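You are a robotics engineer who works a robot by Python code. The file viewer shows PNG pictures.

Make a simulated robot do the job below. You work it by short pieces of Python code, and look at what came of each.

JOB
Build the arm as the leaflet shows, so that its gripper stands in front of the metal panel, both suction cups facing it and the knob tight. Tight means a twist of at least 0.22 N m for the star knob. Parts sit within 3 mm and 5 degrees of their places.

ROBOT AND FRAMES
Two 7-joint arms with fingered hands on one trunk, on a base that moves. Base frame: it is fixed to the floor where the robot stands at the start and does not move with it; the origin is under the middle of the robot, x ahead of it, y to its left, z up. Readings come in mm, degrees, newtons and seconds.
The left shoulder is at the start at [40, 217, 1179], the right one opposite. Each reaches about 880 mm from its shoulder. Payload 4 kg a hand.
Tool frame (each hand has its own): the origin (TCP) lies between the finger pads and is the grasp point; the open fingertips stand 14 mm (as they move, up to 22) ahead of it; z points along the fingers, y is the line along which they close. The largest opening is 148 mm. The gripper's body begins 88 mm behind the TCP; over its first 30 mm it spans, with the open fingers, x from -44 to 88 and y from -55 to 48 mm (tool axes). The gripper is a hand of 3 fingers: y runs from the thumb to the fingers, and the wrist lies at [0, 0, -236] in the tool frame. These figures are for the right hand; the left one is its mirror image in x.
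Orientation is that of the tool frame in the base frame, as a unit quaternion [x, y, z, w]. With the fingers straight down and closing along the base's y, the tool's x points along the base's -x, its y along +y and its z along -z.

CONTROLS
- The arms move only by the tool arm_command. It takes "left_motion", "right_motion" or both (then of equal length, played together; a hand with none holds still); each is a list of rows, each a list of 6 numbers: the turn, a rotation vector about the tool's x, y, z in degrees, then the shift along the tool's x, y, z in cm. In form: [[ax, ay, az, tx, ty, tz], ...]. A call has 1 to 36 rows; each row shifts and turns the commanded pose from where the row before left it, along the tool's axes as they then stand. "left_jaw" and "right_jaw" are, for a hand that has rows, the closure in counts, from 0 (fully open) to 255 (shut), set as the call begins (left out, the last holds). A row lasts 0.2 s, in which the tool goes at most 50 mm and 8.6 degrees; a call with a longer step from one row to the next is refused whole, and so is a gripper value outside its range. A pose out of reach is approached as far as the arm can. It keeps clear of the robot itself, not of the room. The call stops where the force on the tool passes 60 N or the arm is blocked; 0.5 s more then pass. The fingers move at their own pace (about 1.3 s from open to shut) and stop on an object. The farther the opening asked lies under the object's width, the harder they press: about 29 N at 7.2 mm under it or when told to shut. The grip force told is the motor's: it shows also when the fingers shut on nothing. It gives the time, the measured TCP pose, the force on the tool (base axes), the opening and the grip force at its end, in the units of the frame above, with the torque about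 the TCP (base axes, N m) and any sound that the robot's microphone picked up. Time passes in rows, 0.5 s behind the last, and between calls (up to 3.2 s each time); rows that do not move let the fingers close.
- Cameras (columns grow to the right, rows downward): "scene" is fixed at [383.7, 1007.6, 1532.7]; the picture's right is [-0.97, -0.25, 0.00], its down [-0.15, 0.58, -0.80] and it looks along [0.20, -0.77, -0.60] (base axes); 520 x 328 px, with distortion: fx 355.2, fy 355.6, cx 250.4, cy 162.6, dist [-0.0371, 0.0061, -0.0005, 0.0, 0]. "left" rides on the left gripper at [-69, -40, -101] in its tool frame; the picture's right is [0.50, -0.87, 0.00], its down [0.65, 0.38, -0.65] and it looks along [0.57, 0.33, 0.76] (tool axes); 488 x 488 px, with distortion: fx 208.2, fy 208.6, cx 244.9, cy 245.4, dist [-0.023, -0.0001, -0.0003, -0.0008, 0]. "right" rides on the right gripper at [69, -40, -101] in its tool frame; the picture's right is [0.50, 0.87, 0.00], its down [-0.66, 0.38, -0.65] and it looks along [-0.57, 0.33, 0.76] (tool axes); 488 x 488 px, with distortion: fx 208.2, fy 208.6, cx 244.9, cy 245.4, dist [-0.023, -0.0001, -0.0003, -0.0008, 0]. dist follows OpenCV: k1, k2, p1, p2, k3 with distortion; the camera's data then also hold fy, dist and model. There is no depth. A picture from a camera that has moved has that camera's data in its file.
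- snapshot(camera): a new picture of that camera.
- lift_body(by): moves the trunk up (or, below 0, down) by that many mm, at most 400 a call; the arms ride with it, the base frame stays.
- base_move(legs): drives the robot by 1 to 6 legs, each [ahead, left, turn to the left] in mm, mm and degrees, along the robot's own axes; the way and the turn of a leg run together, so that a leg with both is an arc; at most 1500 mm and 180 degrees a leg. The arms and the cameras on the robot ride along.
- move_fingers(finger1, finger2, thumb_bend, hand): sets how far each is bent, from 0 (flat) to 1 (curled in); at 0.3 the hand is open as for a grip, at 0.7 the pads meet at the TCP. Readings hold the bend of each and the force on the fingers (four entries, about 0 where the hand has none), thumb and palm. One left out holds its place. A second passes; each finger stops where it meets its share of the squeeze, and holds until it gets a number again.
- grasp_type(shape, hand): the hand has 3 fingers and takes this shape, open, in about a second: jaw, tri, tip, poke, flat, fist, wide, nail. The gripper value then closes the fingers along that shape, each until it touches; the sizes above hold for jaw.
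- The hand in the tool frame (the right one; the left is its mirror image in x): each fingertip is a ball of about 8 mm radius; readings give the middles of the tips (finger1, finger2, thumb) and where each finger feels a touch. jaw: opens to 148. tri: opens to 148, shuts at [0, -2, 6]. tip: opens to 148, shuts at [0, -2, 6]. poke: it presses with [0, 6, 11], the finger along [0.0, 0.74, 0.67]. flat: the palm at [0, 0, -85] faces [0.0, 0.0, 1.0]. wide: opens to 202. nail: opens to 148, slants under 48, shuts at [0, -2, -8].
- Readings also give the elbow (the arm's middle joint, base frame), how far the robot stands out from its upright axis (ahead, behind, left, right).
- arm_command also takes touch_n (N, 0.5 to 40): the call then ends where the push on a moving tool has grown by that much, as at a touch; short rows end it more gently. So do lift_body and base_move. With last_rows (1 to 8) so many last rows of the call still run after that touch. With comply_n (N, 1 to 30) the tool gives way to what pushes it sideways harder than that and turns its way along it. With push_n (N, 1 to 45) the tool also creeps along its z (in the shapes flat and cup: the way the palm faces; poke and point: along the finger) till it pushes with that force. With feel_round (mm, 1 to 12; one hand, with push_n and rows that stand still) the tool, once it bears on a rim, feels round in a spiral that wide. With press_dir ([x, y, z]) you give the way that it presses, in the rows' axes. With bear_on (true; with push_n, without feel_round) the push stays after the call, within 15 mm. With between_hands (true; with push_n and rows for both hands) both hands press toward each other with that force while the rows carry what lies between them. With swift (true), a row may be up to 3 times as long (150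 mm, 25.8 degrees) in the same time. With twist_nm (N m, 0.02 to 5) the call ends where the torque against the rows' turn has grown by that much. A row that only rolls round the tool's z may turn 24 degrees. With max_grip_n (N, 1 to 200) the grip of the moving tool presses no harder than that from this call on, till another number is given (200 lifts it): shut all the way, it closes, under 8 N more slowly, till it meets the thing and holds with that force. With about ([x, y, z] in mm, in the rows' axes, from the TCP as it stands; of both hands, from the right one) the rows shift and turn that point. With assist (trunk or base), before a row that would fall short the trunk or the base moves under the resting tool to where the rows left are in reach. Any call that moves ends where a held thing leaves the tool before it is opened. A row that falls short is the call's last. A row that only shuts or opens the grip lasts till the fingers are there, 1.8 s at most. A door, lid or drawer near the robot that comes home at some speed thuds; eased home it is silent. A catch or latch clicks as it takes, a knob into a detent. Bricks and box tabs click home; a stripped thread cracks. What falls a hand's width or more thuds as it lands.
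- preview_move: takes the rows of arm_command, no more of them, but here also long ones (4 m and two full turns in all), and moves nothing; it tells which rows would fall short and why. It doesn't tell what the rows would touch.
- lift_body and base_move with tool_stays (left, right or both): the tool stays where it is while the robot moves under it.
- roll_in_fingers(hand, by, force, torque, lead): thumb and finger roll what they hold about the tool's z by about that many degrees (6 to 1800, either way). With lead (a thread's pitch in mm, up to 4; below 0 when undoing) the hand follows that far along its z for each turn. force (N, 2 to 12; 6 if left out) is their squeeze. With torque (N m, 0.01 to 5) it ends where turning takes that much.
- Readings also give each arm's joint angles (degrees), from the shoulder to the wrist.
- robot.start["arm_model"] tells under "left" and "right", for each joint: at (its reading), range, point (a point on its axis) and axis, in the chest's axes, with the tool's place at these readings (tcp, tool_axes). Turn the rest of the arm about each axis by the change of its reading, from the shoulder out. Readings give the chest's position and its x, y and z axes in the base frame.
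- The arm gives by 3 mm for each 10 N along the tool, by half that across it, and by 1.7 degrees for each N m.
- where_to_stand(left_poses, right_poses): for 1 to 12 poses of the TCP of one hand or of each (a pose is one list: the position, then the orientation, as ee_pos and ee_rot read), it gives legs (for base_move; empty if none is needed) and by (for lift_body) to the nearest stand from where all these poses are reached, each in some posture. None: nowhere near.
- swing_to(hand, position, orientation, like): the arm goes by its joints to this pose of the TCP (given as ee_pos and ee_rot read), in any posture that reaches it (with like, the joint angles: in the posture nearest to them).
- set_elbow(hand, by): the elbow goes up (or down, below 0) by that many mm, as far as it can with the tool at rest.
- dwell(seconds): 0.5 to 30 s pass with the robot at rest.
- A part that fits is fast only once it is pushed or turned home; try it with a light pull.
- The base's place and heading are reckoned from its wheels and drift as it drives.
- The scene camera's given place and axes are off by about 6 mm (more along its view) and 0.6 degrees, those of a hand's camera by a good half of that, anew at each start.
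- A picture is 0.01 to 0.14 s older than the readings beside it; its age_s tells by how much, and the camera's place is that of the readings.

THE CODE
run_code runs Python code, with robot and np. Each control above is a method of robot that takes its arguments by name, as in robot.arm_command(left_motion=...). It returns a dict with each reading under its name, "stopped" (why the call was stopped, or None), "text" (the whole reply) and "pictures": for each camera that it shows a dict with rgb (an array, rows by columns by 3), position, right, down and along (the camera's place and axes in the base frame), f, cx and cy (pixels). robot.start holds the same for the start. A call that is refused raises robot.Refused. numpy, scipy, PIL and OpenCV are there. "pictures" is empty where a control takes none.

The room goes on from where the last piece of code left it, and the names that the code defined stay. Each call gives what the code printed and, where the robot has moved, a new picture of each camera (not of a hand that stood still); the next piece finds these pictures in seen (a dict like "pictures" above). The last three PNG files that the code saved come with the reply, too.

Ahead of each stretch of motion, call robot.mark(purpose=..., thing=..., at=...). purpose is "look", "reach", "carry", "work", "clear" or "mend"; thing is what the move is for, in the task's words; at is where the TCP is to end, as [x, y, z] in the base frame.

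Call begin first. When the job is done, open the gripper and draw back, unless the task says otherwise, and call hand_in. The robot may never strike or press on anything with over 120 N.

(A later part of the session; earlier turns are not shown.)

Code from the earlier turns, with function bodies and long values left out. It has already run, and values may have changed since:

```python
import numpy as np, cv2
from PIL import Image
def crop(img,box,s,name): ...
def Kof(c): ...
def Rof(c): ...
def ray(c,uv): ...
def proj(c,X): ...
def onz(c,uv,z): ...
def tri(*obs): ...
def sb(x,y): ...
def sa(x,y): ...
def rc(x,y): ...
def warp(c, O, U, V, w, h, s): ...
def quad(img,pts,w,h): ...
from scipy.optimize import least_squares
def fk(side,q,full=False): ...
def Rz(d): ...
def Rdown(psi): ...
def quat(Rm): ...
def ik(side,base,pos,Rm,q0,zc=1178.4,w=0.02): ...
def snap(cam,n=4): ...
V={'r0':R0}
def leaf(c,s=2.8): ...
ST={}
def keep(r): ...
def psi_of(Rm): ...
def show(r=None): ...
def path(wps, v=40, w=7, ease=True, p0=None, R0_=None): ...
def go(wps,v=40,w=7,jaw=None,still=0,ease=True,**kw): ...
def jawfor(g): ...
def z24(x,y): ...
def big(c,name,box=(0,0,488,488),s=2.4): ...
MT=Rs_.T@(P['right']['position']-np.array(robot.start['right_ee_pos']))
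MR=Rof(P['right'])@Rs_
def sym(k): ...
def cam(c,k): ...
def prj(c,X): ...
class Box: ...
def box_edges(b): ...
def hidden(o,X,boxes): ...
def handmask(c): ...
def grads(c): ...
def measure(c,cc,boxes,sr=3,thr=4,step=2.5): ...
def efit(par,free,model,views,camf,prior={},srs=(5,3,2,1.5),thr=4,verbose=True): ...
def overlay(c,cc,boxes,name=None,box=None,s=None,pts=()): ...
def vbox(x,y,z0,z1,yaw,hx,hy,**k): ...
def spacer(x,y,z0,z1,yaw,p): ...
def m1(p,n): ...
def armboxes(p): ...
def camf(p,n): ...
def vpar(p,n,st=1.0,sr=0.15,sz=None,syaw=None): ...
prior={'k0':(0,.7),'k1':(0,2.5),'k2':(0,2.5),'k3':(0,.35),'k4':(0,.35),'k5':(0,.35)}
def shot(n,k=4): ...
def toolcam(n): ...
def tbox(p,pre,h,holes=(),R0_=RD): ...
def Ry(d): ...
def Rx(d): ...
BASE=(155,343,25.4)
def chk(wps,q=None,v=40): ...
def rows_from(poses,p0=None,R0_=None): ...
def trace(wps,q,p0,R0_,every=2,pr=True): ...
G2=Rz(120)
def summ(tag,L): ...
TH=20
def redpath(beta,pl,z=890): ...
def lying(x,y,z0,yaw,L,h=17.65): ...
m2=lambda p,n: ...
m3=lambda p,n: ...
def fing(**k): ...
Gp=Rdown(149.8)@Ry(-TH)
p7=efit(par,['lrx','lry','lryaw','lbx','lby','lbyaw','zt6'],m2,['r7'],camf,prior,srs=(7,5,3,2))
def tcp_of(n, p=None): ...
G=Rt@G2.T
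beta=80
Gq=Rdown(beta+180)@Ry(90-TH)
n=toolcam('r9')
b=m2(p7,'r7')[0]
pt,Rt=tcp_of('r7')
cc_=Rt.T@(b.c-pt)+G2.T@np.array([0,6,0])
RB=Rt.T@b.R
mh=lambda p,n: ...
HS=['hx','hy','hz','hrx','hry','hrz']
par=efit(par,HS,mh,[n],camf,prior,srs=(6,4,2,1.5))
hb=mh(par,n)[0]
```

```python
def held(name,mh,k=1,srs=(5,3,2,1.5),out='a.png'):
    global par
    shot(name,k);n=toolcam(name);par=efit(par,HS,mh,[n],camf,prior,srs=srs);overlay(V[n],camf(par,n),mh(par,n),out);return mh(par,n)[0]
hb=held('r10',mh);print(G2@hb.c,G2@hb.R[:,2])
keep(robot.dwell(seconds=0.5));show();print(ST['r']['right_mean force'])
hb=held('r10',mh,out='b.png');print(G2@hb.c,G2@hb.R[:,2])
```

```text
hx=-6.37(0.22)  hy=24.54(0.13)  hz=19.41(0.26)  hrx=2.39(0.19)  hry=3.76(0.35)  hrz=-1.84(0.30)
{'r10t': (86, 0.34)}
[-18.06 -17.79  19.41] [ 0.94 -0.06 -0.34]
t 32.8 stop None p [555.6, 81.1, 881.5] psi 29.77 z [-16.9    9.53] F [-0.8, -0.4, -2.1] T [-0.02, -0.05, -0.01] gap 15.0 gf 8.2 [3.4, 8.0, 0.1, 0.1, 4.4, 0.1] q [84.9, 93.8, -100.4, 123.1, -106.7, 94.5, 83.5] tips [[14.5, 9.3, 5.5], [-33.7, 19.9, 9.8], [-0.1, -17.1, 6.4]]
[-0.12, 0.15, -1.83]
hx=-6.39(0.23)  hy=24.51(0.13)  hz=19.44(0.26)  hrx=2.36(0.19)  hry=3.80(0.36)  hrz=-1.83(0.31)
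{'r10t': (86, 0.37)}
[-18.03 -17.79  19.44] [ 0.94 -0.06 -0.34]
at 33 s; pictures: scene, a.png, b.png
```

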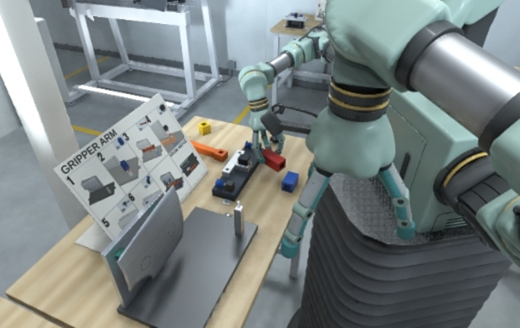

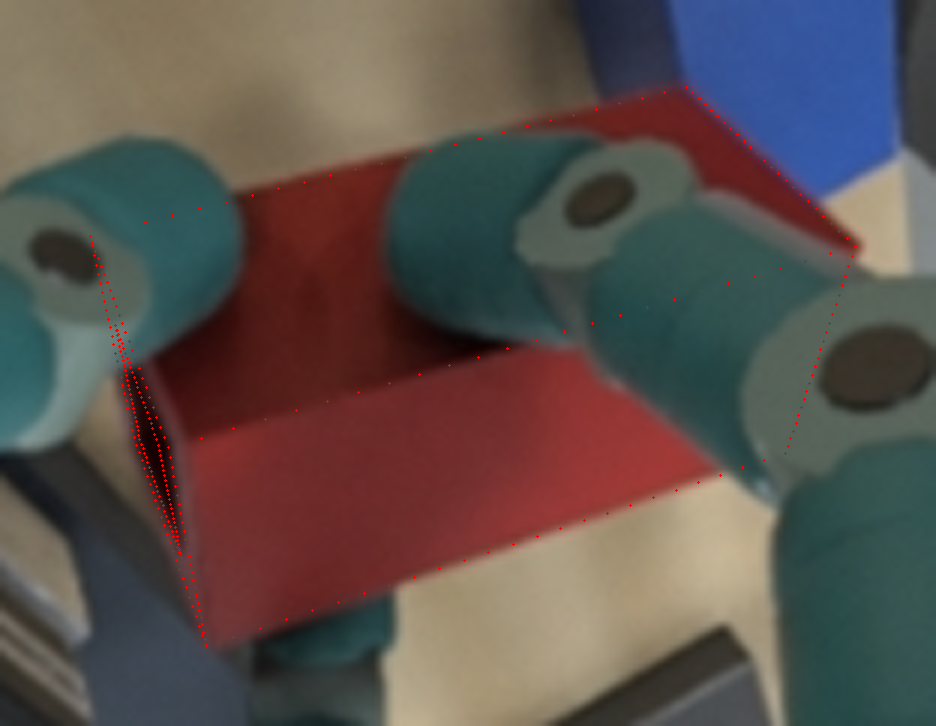

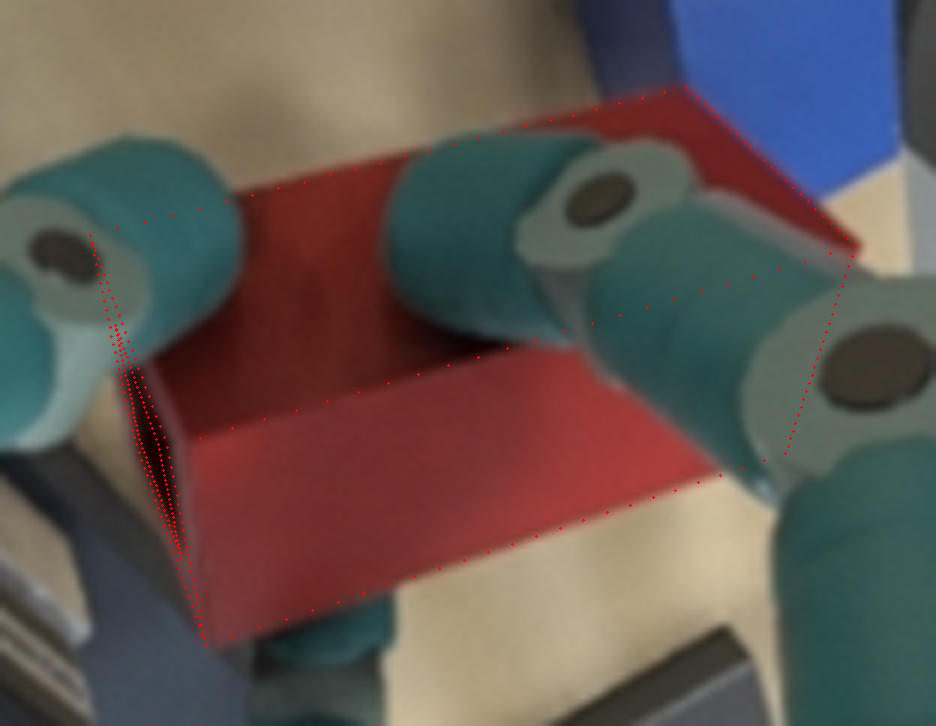

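```python
pl=(537,0)
wps=[((pl[0]+3,pl[1]+20,905),Rdown(beta+180-10)@Ry(5)@G2),((pl[0],pl[1],892),Gq@G2)]
print(robot.preview_move(right_motion=rows_from(path(wps,30,6.5)))['text'].split('\n')[0])
go(wps,v=30,w=6.5,still=1)
par.update(hx=-5.5,hry=0,hrz=0,hrx=2)
hb=held('r11',mh,k=2,srs=(6,4,3,2,1.5));print(G2@hb.c,G2@hb.R[:,2])
pt,Rt=tcp_of('r11');print('axis world',Rt@hb.R[:,2],'bottom',pt+Rt@(hb.c-39.9*hb.R[:,2]),ST['r']['right_elbow'])
```

```text
every row is in reach
t 38.8 stop None p [539.0, 1.7, 892.7] psi 139.81 z [ 9.46 53.11] F [0.3, 0.4, -2.0] T [-0.03, -0.02, -0.01] gap 15.1 gf 7.9 [3.9, 8.1, 0.0, 0.0, 4.1, 0.1] q [116.7, 131.6, -129.2, 95.2, -64.5, 92.2, -100.2] tips [[14.8, 9.5, 6.0], [-33.8, 20.1, 9.9], [-0.1, -17.1, 6.4]]
["right joints allow a turn about the tool's z of: [330.0, -70.0]"]
hx=-6.03(0.20)  hy=26.31(0.11)  hz=20.08(0.24)  hrx=2.58(0.23)  hry=2.65(0.35)  hrz=-3.63(0.38)
{'r11t': (84, 0.4)}
[-19.77 -18.37  20.08] [ 0.93 -0.08 -0.35]
axis world [-0.08 -0.    1.  ] bottom [525.92  15.11 827.77] [235.0, -181.3, 1059.8]
at 39 s; pictures: scene, right, a.png
```

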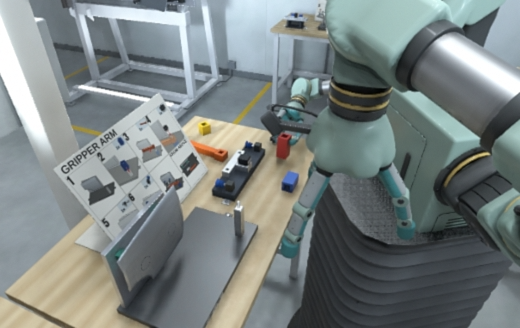

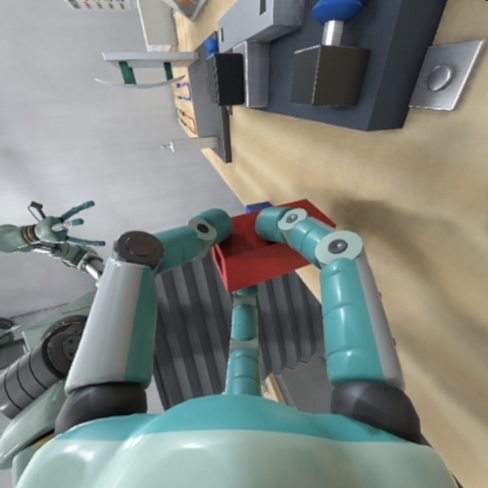

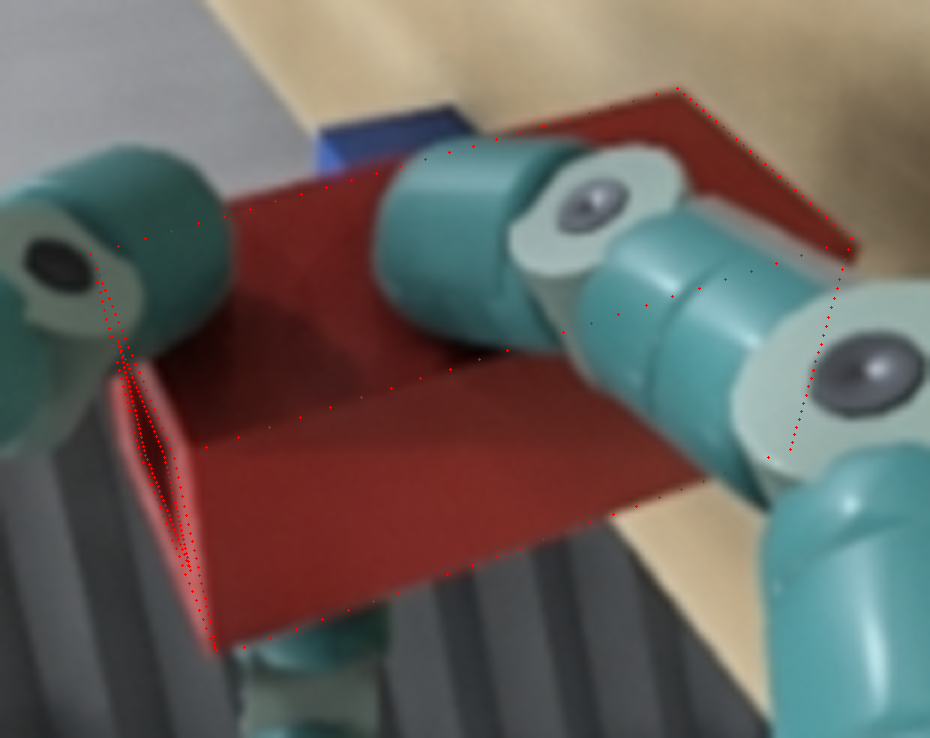

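```python
go([(ST['p']+[0,0,-34],ST['R'])],v=4,touch_n=2.5,ease=False)
keep(robot.dwell(seconds=0.5));show();print(ST['r']['right_mean force'])
shot('r12');big(V['r12'],'a.png',(170,150,400,330),4.5)
```

```text
t 41.2 stop stopped in row 9 (right hand): the force on the tool changed by as much as was asked; the commanded pose now lies on the row's line, as far along as the tool got p [537.7, 2.6, 864.3] psi 139.85 z [ 9.39 53.04] F [0.1, 0.1, -1.4] T [-0.05, 0.0, -0.02] gap 15.1 gf 8.6 [4.1, 8.2, 0.0, 0.0, 4.3, 0.0] q [120.4, 132.0, -134.2, 92.1, -66.2, 92.2, -103.0] tips [[14.9, 9.6, 6.3], [-33.6, 20.3, 9.1], [-0.1, -17.1, 6.4]]
["right joints allow a turn about the tool's z of: [330.0, -70.0]", "stopped in row 9 (right hand): the force on the tool changed by as much as was asked; the commanded pose now lies on the row's line, as far along as the tool got"]
t 41.7 stop None p [537.6, 2.8, 864.4] psi 139.85 z [ 9.39 53.04] F [0.4, 0.3, -0.9] T [-0.05, 0.03, 0.0] gap 15.1 gf 8.2 [4.0, 8.1, 0.0, 0.0, 4.3, 0.1] q [120.3, 132.0, -134.2, 92.1, -66.2, 92.2, -103.0] tips [[14.9, 9.6, 6.3], [-33.6, 20.3, 9.1], [-0.1, -17.1, 6.4]]
[0.08, 0.1, -1.1]
at 42 s; pictures: scene, right, a.png
```

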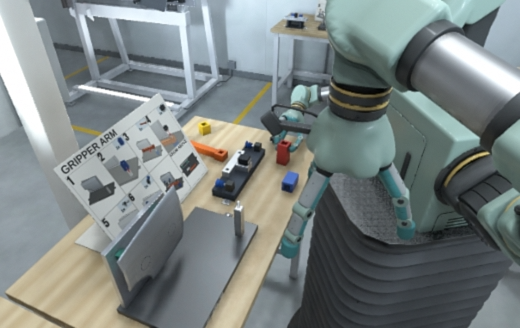

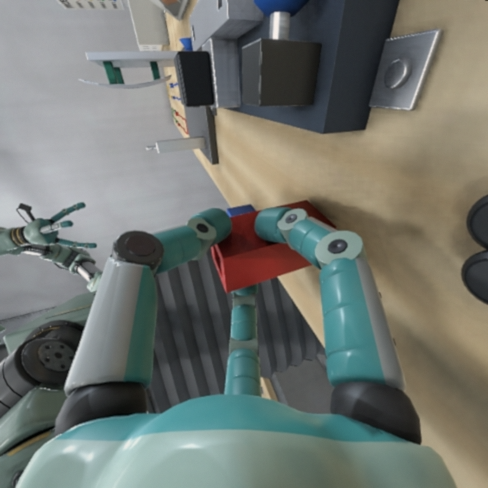

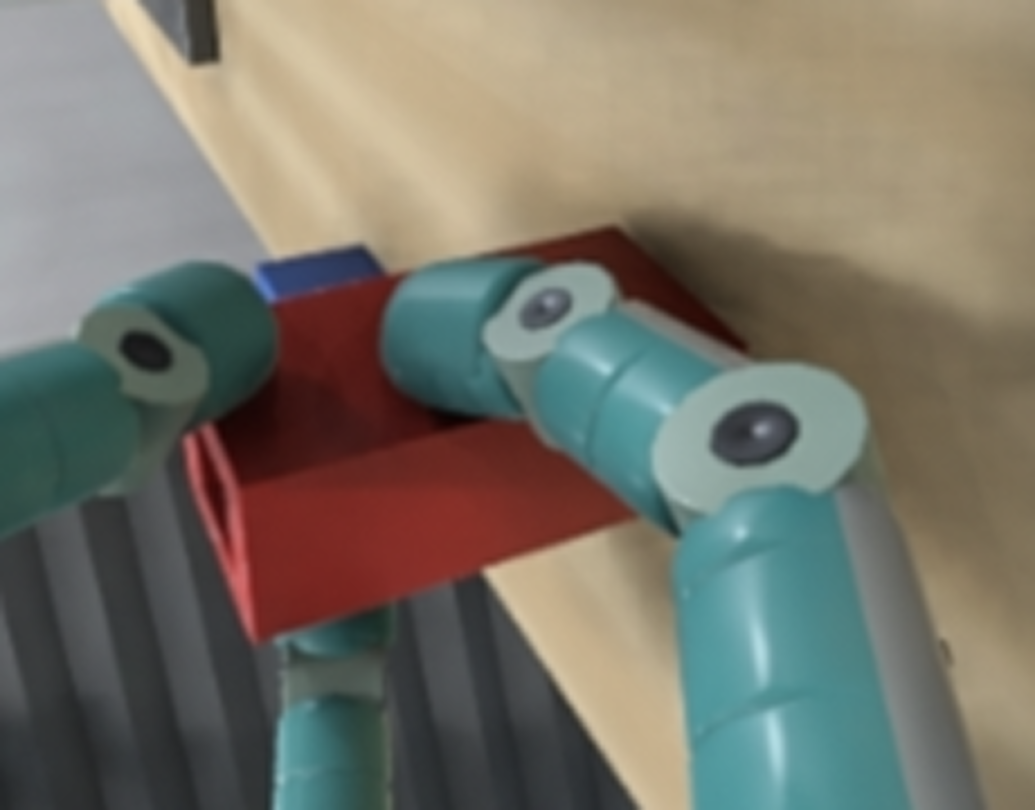

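```python
robot.mark(purpose='mend',thing='red spacer: let go of it',at=[538,3,994])
fing(finger1=0.55,thumb_bend=0.55,finger2=0.40)
keep(robot.lift_body(by=130));show();print(ST['r']['chest position'])
ZC=ST['r']['chest position'][2]
def chk(wps,q=None,v=40):
    q=np.array(ST['r']['right_joint angles'] if q is None else q,float);L=[]
    for p,Q in path(wps,v):
        q,e,el=ik('right',BASE,p,Q,q,zc=ZC);L.append(np.r_[q,e,el])
    summ('',np.array(L));return q
def pv(wps,**k): print(robot.preview_move(right_motion=rows_from(wps))['text'].split('\n')[0][:260])
TB=40;Bp=Rdown(81.3)@Ry(TB);Bq=Rdown(83.4)@Ry(TB-90)
wps=[((560,90,965),Rdown(85)@Ry(-15)),((500,190,915),Rdown(82)@Ry(30)),((467,180,880),Bp),((463,155,828),Bp),((480,190,900),Bp),((562,350,1000),Rdown(83)@Ry(0)),((562,390,995),Bq),((562,390,860),Bq)]
for i in (1,3,4,6,7,8): chk(wps[:i])
pv(wps)
```

```text
t 42.8 stop None p [537.7, 2.8, 864.7] psi 139.85 z [ 9.5  53.04] F [0.2, 1.0, 0.2] T [-0.01, -0.02, -0.01] gap 47.0 gf 0.0 [0.0, 0.0, 0.1, 0.1, 0.0, 0.0] q [120.4, 132.0, -134.2, 92.1, -66.1, 92.3, -103.0] tips [[30.5, 18.4, 5.8], [-54.8, 31.8, 6.0], [-0.1, -37.1, 5.9]]
  bend [0.55, 0.4, 0.55] touch None
t 45.0 stop None p [538.9, 1.5, 994.8] psi 139.85 z [ 9.5  53.04] F [-0.1, -0.9, 0.1] T [-0.01, 0.05, 0.0] gap 46.7 gf 0.1 [0.0, 0.0, 0.0, 0.0, 0.1, 0.0] q [119.5, 131.4, -134.5, 92.1, -64.9, 91.5, -103.5] tips [[30.5, 18.4, 5.8], [-54.8, 31.8, 6.0], [-0.1, -37.1, 5.9]]
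[157.9, 341.1, 1309.2]
 end [ 106.  102. -130.  132. -122.   72.   41.    0.  395. -184. 1276.] min|j6| 57.0 maxj4 132.0 j5 -122.0 maxj2 132.0 err 0.0 step 15.0
 end [  76.   30. -131.  124. -134.  106.  101.    0.  637.  149. 1214.] min|j6| 58.0 maxj4 139.0 j5 -140.0 maxj2 131.0 err 0.0 step 15.0
 end [  70.   32. -134.  118. -139.  101.  101.    0.  625.  135. 1181.] min|j6| 58.0 maxj4 139.0 j5 -140.0 maxj2 131.0 err 0.0 step 15.0
 end [  91.   41. -108.  128. -127.   91.   94.    0.  643.   92. 1306.] min|j6| 58.0 maxj4 139.0 j5 -140.0 maxj2 131.0 err 0.0 step 14.0
 end [  60.   65.  -94.  136. -155.   37.  112.    0.  560.  -59. 1218.] min|j6| 37.0 maxj4 139.0 j5 -155.0 maxj2 131.0 err 0.0 step 15.0
 end [  38.   57.  -88.  116. -164.   23.  112.    0.  534.  -39. 1136.] min|j6| 23.0 maxj4 139.0 j5 -164.0 maxj2 131.0 err 0.0 step 15.0
every row is in reach
at 45 s; pictures: scene, right, left
```

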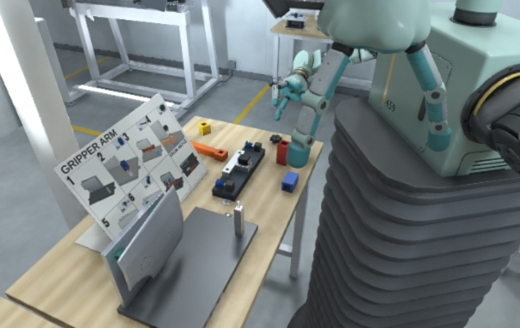

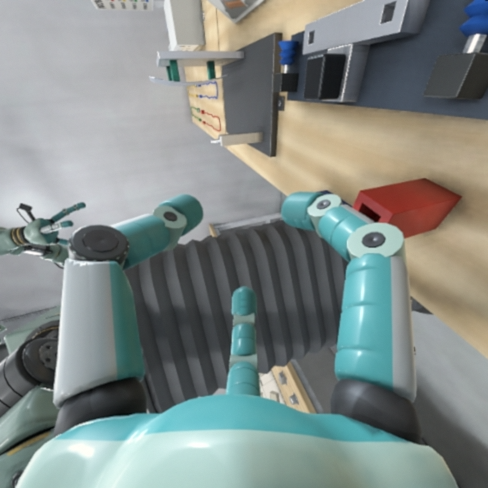

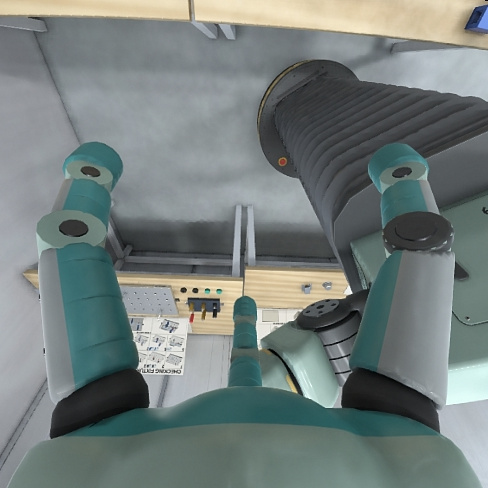

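```python
TB=44;Bp=Rdown(81.3)@Ry(TB);Bq=Rdown(83.4)@Ry(TB-90)
robot.mark(purpose='mend',thing='blue spacer that fell',at=[464,154,828])
wps=[((555,90,965),Rdown(85)@Ry(-15)),((500,170,905),Rdown(82)@Ry(30)),((467,168,872),Bp)]
pv(path(wps))
go(wps,jaw=jawfor(92),still=1)
shot('r13');big(V['r13'],'a.png')
mb=lambda p,n:[lying(p['lbx'],p['lby'],p['zt6'],p['lbyaw']-180,60)]
par=efit(par,['lbx','lby','lbyaw','zt6'],mb,['r13'],camf,prior,srs=(8,5,3,2));overlay(V['r13'],camf(par,'r13'),mb(par,'r13'),'b.png')
print(tcp_of('r13')[0],ST['r']['right_elbow'])
```

```text
every row is in reach
t 50.5 stop None p [465.9, 169.3, 872.8] psi 81.78 z [ -5.84 -39.36] F [-0.3, 0.1, 0.2] T [-0.02, -0.04, 0.04] gap 92.2 gf 0.0 [0.0, 0.0, 0.0, 0.0, 0.1, 0.0] q [71.7, 31.2, -128.3, 121.3, -137.5, 113.2, 96.0] tips [[47.2, 27.0, 6.4], [-46.7, 27.3, 6.4], [-1.0, -53.5, 5.3]]
["right joints allow a turn about the tool's z of: [100.0, -280.0]"]
lbx=478.16(0.09)  lby=137.79(0.09)  lbyaw=261.22(0.19)  zt6=799.39(0.29)
{'r13': (113, 0.3)}
[466.22 170.08 873.02] [631.6, 141.8, 1191.5]
at 50 s; pictures: scene, right, a.png, b.png
```

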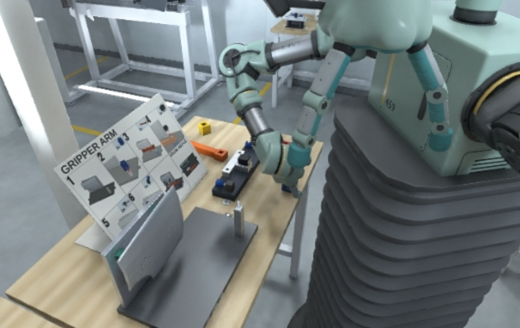

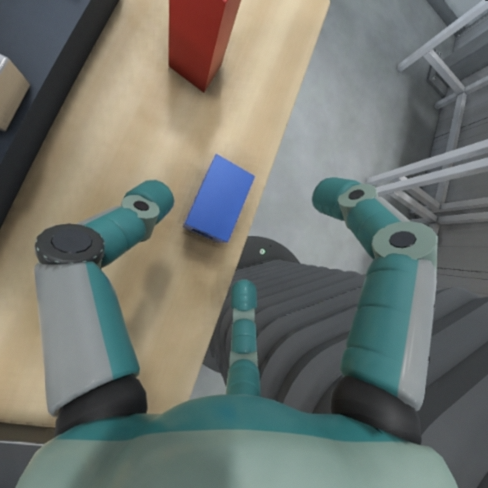

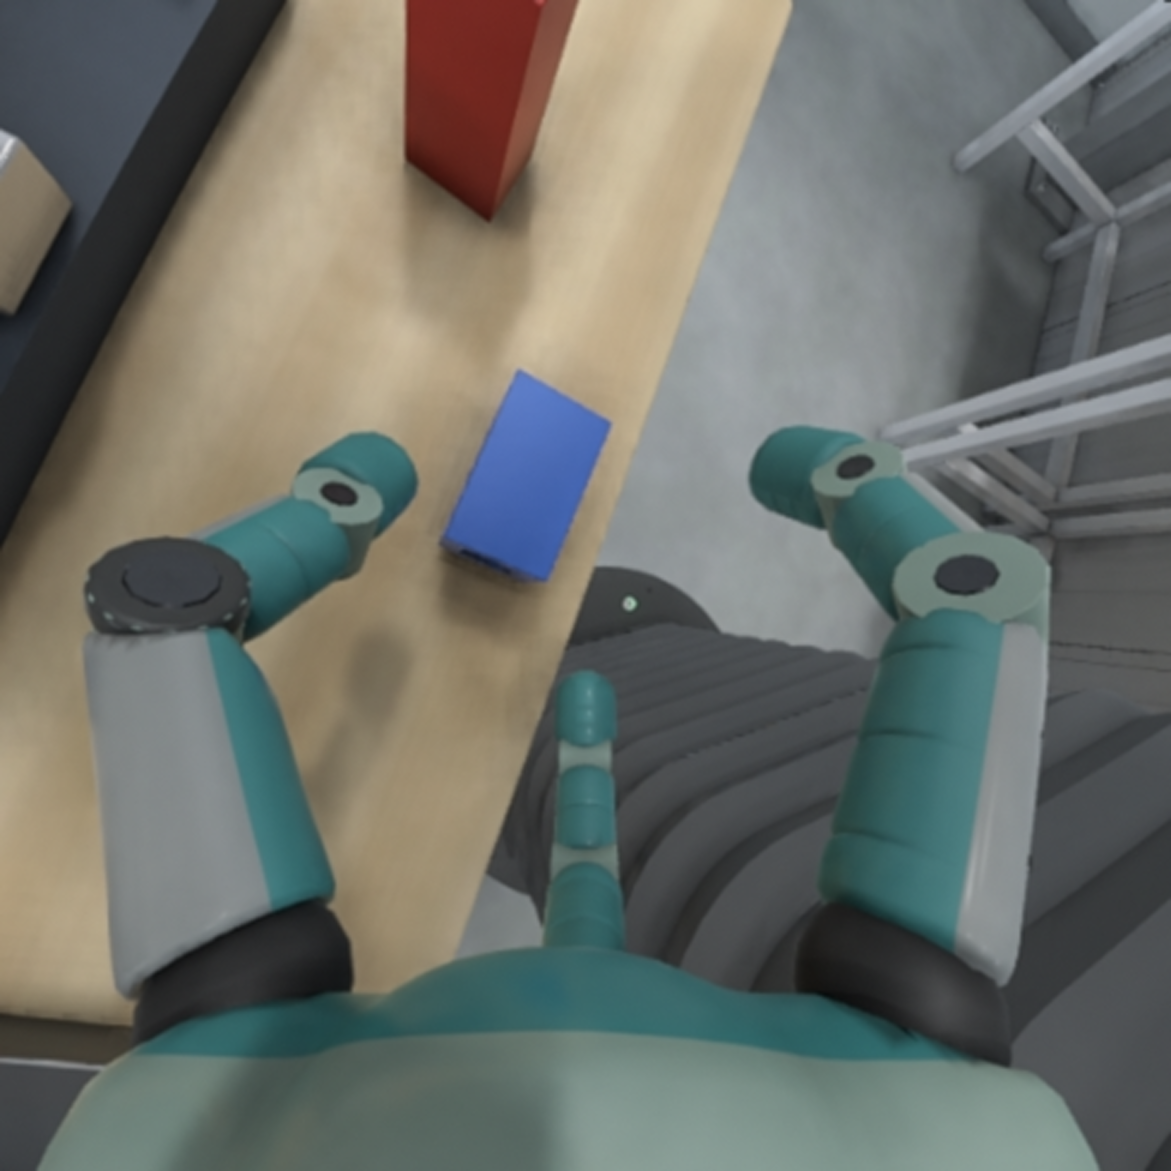

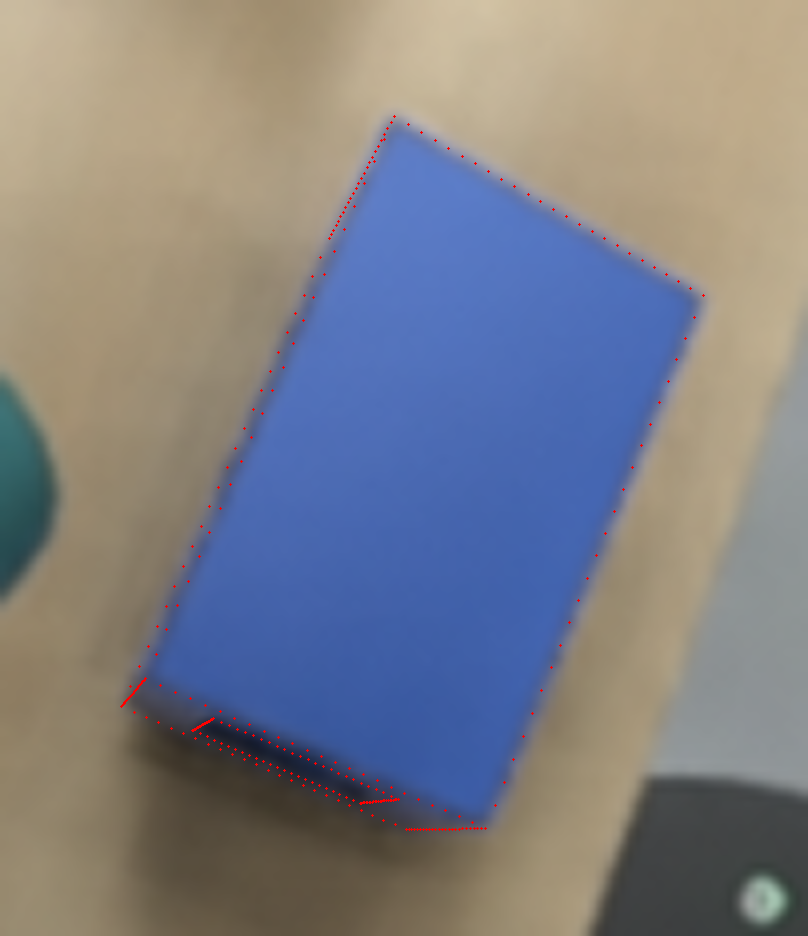

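```python
fing(finger1=0.655,finger2=0.655)
C=np.array([478.2,137.8,822.]);a_=Rz(81.3)[:,0];n_=Rz(81.3)[:,1]
pg=C+12*a_+(17.65+3)*n_-6*Bp[:,2];print(pg)
go([(pg+[0,3,22],Bp),(pg,Bp)],v=12,touch_n=5)
shot('r14');p7=efit(par,['lbx','lby','lbyaw','zt6'],mb,['r14'],camf,prior,srs=(6,4,3,2));overlay(V['r14'],camf(p7,'r14'),mb(p7,'r14'),'b.png')
pt,Rt=tcp_of('r14');b=mb(p7,'r14')[0];print(pt,'centre in tool',Rt.T@(b.c-pt))
```

```text
t 51.7 stop None p [466.0, 169.1, 872.7] psi 81.78 z [ -5.84 -39.36] F [-0.4, 0.8, 0.5] T [-0.01, -0.02, -0.02] gap 49.5 gf 0.1 [0.1, 0.0, 0.0, 0.0, 0.0, 0.1] q [71.7, 31.2, -128.3, 121.3, -137.5, 113.2, 96.0] tips [[14.9, 9.6, 6.0], [-16.4, 9.1, 5.7], [-1.0, -53.5, 5.3]]
  bend [0.65, 0.65, 0.45] touch None
[460.23 156.91 826.32]
t 54.3 stop None p [459.6, 156.5, 826.1] psi 81.34 z [ -6.15 -39.44] F [0.4, 0.0, 0.3] T [-0.01, 0.0, 0.02] gap 49.2 gf 0.1 [0.0, 0.0, 0.0, 0.1, 0.0, 0.1] q [65.9, 31.1, -129.7, 115.0, -140.6, 109.2, 95.9] tips [[14.9, 9.6, 6.0], [-15.0, 7.8, 5.6], [-1.0, -53.5, 5.3]]
["right joints allow a turn about the tool's z of: [90.0, -200.0]"]
lbx=477.95(0.06)  lby=138.95(0.06)  lbyaw=261.13(0.14)  zt6=799.07(0.17)
{'r14': (121, 0.45)}
[459.92 157.52 826.41] centre in tool [  4.54 -20.65  17.81]
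at 54 s; pictures: scene, right, b.png
```

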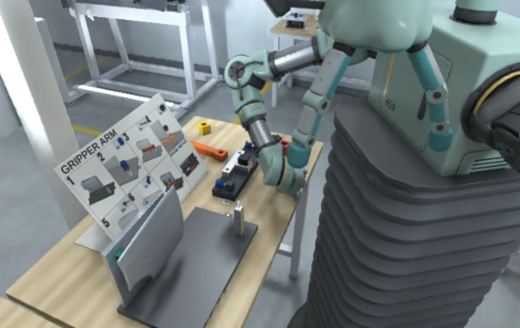

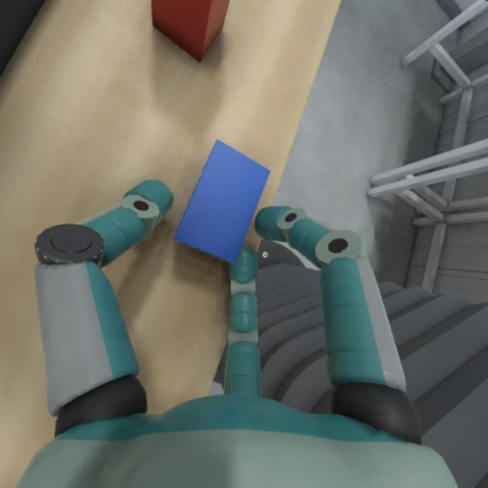

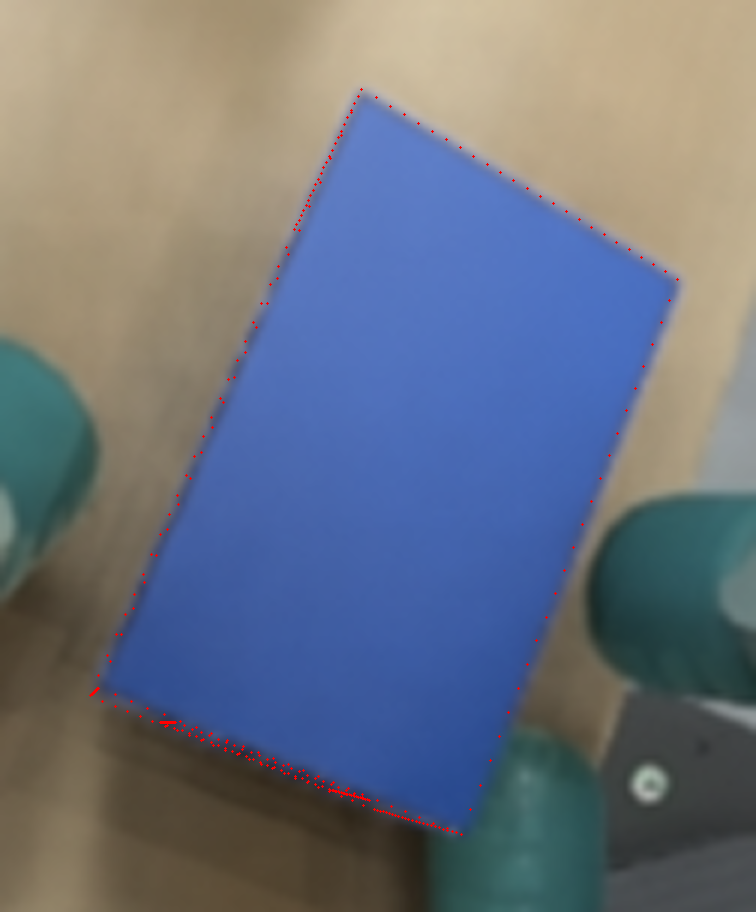

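```python
go([(ST['p']+[0,0,-2],ST['R'])],v=4,touch_n=4)
fing(thumb_bend=0.66)
keep(robot.dwell(seconds=0.5));show();print(ST['r'].get('right_touch'))
```

```text
t 54.9 stop None p [460.2, 157.0, 824.8] psi 81.34 z [ -6.15 -39.44] F [0.7, 0.1, -0.2] T [0.03, 0.02, 0.0] gap 49.2 gf 0.0 [0.0, 0.0, 0.0, 0.1, 0.0, 0.0] q [65.8, 31.0, -129.6, 114.9, -140.6, 109.1, 95.9] tips [[14.9, 9.6, 6.0], [-15.0, 7.8, 5.6], [-1.0, -53.5, 5.3]]
["right joints allow a turn about the tool's z of: [90.0, -200.0]"]
t 56.1 stop None p [460.0, 157.5, 826.7] psi 81.24 z [ -5.96 -39.53] F [0.6, 0.8, 4.8] T [-0.12, -0.18, 0.08] gap 34.0 gf 15.6 [8.4, 7.4, 0.0, 0.1, 15.3, 0.0] q [65.9, 30.8, -129.7, 115.0, -140.7, 109.4, 96.2] tips [[16.1, 9.6, 6.2], [-15.0, 10.0, 4.0], [-0.2, -36.3, 11.8]]
  bend [0.64, 0.65, 0.62] touch [[16.1, 4.8, 7.2], [-15.9, 4.0, 5.2], [-0.2, -30.5, 12.0]]
t 56.6 stop None p [459.9, 157.5, 826.8] psi 81.32 z [ -6.02 -39.71] F [-1.0, 1.7, 5.2] T [-0.11, -0.16, 0.08] gap 34.0 gf 15.1 [8.6, 7.5, 0.1, 0.1, 15.3, 0.0] q [65.9, 30.8, -129.7, 115.0, -140.6, 109.4, 96.1] tips [[16.0, 9.6, 6.4], [-15.0, 10.0, 4.0], [0.2, -36.9, 12.0]]
[[16.0, 4.3, 8.0], [-16.1, 4.3, 6.8], [-0.3, -32.2, 12.4]]
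at 57 s; pictures: scene, right
```

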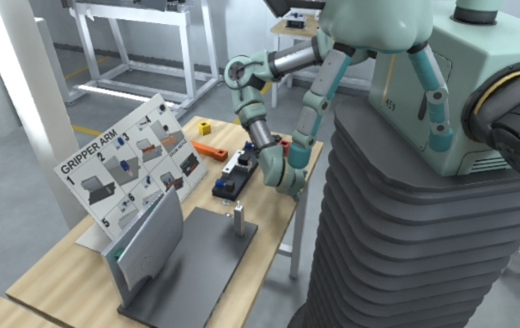

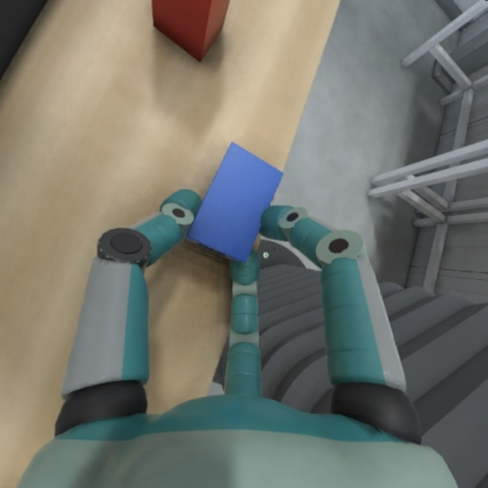

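```python
robot.mark(purpose='carry',thing='blue spacer onto the post',at=[562,390,860])
go([(ST['p']+[2,6,32],ST['R'])],v=14,still=2);print(ST['r'].get('right_touch'),ST['r'].get('right_mean force'))
RB=Rt.T@b.R
par.update(hx=3.5,hy=-14,hz=17,hrx=-3,hry=0,hrz=0)
mh=lambda p,n:[tbox(p,'h',(17.65,17.65,29.9),[(0,0,10)],RB)]
hb=held('r15',mh,k=3,srs=(7,5,3,2,1.5));print(hb.c,hb.R)
big(V['r15'],'b.png',(160,120,330,290),6)
```

```text
t 58.2 stop None p [460.8, 163.4, 855.6] psi 81.51 z [ -6.16 -39.39] F [-0.5, 0.4, -1.9] T [0.04, -0.02, -0.01] gap 34.0 gf 15.5 [7.9, 7.5, 0.0, 0.0, 15.5, 0.0] q [69.5, 31.7, -128.8, 119.7, -139.0, 111.9, 96.4] tips [[15.1, 9.0, 5.8], [-15.3, 8.9, 7.2], [0.3, -37.7, 12.1]]
["right joints allow a turn about the tool's z of: [100.0, -280.0]"]
[[14.8, 2.8, 8.7], [-14.9, 2.2, 8.2], [0.1, -32.8, 11.6]] [0.2, -0.58, -1.43]
hx=6.77(0.08)  hy=-13.86(0.07)  hz=18.97(0.12)  hrx=-3.90(0.18)  hry=3.10(0.16)  hrz=-0.28(0.17)
{'r15t': (103, 0.15)}
[  6.77 -13.86  18.97] [[-0.66 -0.   -0.75]
 [ 0.05  1.   -0.05]
 [ 0.75 -0.07 -0.66]]
at 58 s; pictures: scene, right, a.png, b.png
```

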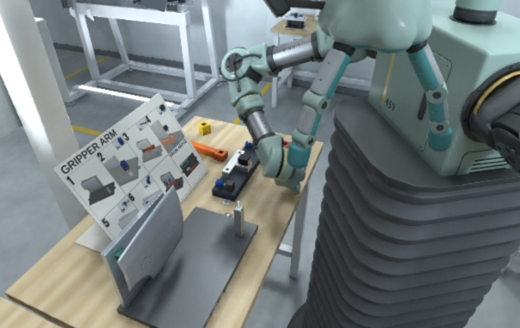

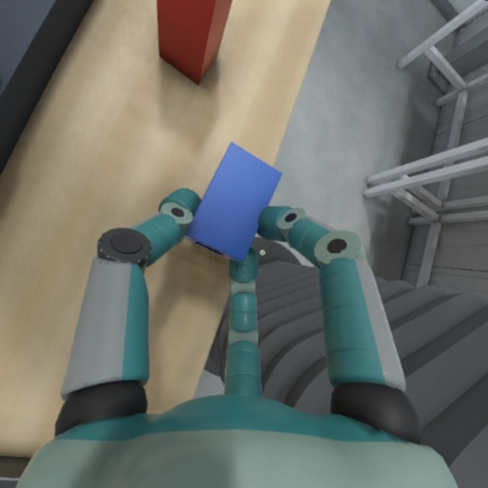

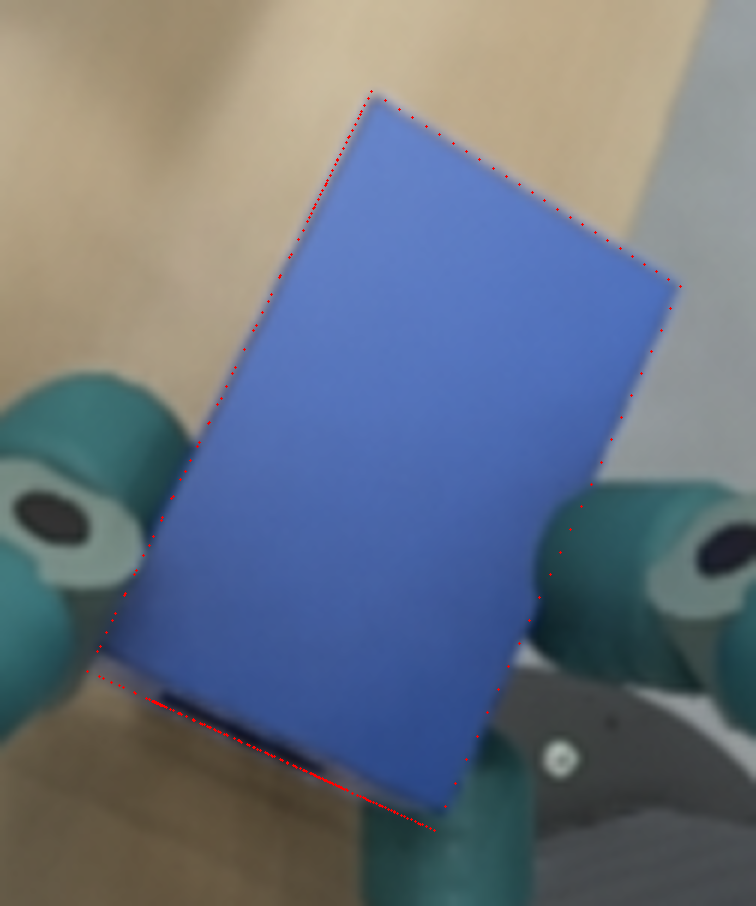

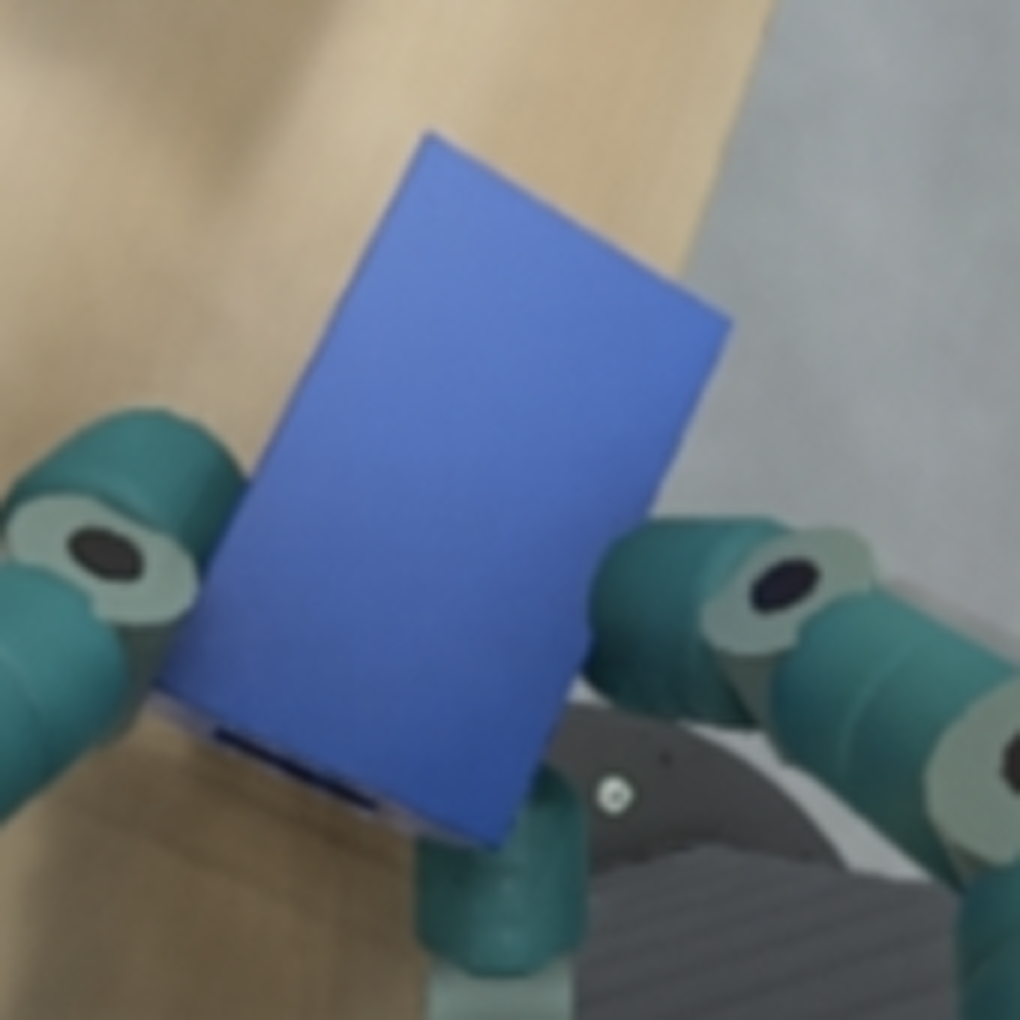

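```python
def pfit(par,free,model,n,bi,corr,verbose=True):
    # corr: list of (box index or None, local point, uv)
    def res(x):
        p=dict(par);p.update(zip(free,x));B=model(p,n);cc=camf(p,n)
        return np.concatenate([prj(cc,B[bi].c+B[bi].R@np.array(l,float))-np.array(uv) for l,uv in corr])
    s=least_squares(res,[par[k] for k in free]);p=dict(par);p.update(zip(free,s.x))
    if verbose: print({k:round(p[k],2) for k in free},'res',s.fun.round(1))
    return p
def zz(box,s): return lambda x,y:(box[0]+(x+.5)/s-.5,box[1]+(y+.5)/s-.5)
z=zz((160,120),6);h=17.65
par=pfit(par,HS,mh,'r15t',0,[((-h,-h,-29.9),z(430,130)),((-h,h,-29.9),z(735,320)),((-h,h,29.9),z(500,848)),((-h,-h,29.9),z(155,683)),((h,-h,29.9),z(143,703))])
overlay(V['r15t'],camf(par,'r15t'),mh(par,'r15t'),'a.png')
par=efit(par,HS,mh,['r15t'],camf,prior,srs=(1.2,1.0));overlay(V['r15t'],camf(par,'r15t'),mh(par,'r15t'),'b.png')
hb=mh(par,'r15t')[0];print(hb.c,hb.R)
for t in ST['r']['right_touch']: print(hb.R.T@(np.array(t)-hb.c))
```

```text
{'hx': np.float64(6.46), 'hy': np.float64(-13.24), 'hz': np.float64(20.99), 'hrx': np.float64(-4.29), 'hry': np.float64(-0.18), 'hrz': np.float64(0.17)} res [ 0.6 -0.4 -0.5 -0.  -0.3 -0.1  0.   0.2  0.2  0.4]
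hx=6.43(0.09)  hy=-13.68(0.07)  hz=20.35(0.15)  hrx=-3.68(0.19)  hry=0.43(0.21)  hrz=-0.08(0.17)
{'r15t': (103, 0.28)}
[  6.43 -13.68  20.35] [[-0.69 -0.01 -0.72]
 [ 0.04  1.   -0.05]
 [ 0.72 -0.06 -0.69]]
[-13.49  17.14   1.2 ]
[ 6.68 16.75 23.02]
[ -2.73 -18.48  11.54]
at 58 s; pictures: a.png, b.png
```

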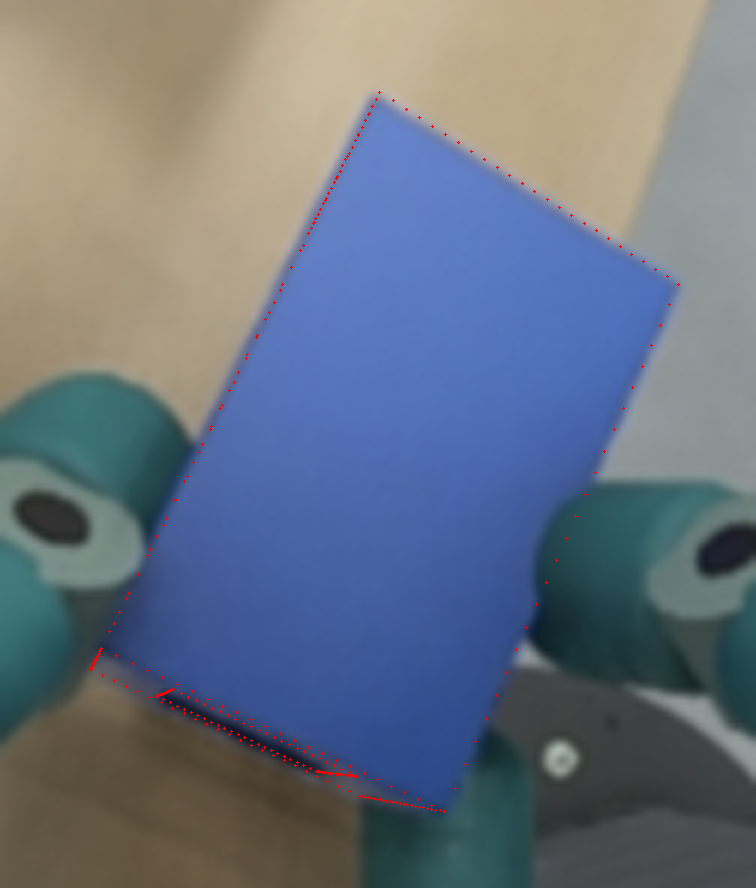

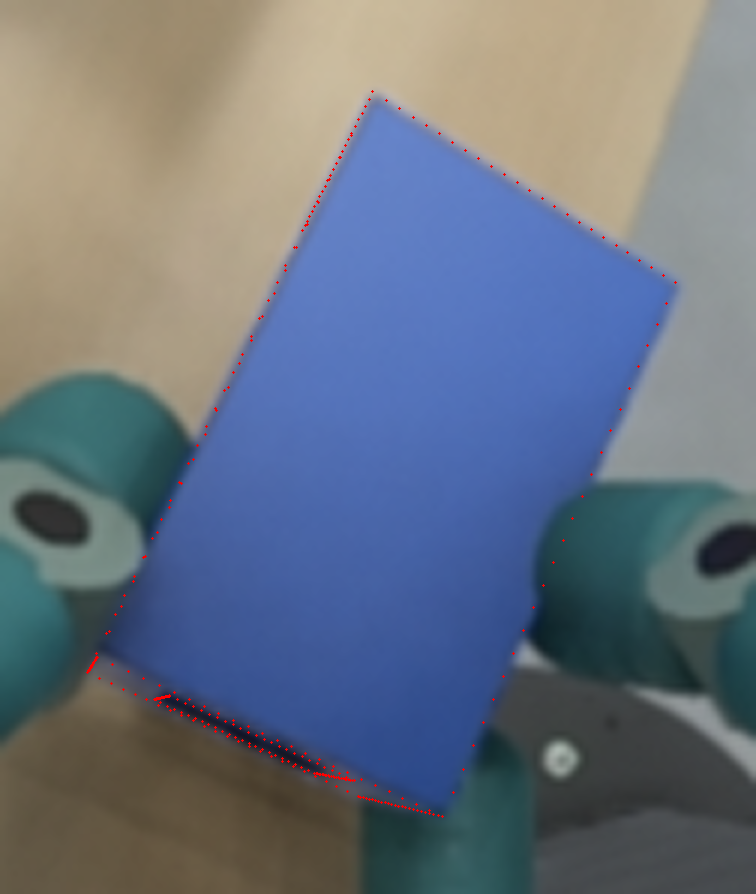

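```python
def plate(p):
    Q=Rz(p['pyaw']);c=np.array([p['px'],p['py'],0])+Q@np.array([p['pcx'],p['pcy'],0])
    return [vbox(c[0],c[1],p['pz']-p['pth'],p['pz'],p['pyaw'],p['phx'],p['phy']),
            vbox(p['px'],p['py'],p['pz'],p['pz']+p['pH'],p['pyaw'],p['ph'],p['ph'])]
par.update(px=572,py=390,pyaw=-6.4,pz=810,pth=10,pcx=60,pcy=128,phx=98,phy=181,pH=96,ph=9.5)
mp=lambda p,n:plate(p)
def studpts(p,L=24): return [np.array([p['px'],p['py'],p['pz']+p['pH']+d]) for d in (0,L)]
ims=[overlay(V[n],camf(par,n),mp(par,n),box=b,s=s,pts=studpts(par)) for n,b,s in [('r1',(140,30,320,240),4),('r5',(140,100,320,310),4)]]
Image.fromarray(np.hstack(ims)).save('a.png')
ims=[overlay(V[n],camf(par,n),mp(par,n),box=b,s=s,pts=studpts(par)) for n,b,s in [('r6',(250,260,360,380),7),('r12',(125,70,235,190),7)]]
Image.fromarray(np.hstack(ims)).save('b.png')
```

```text
at 58 s; pictures: a.png, b.png
```

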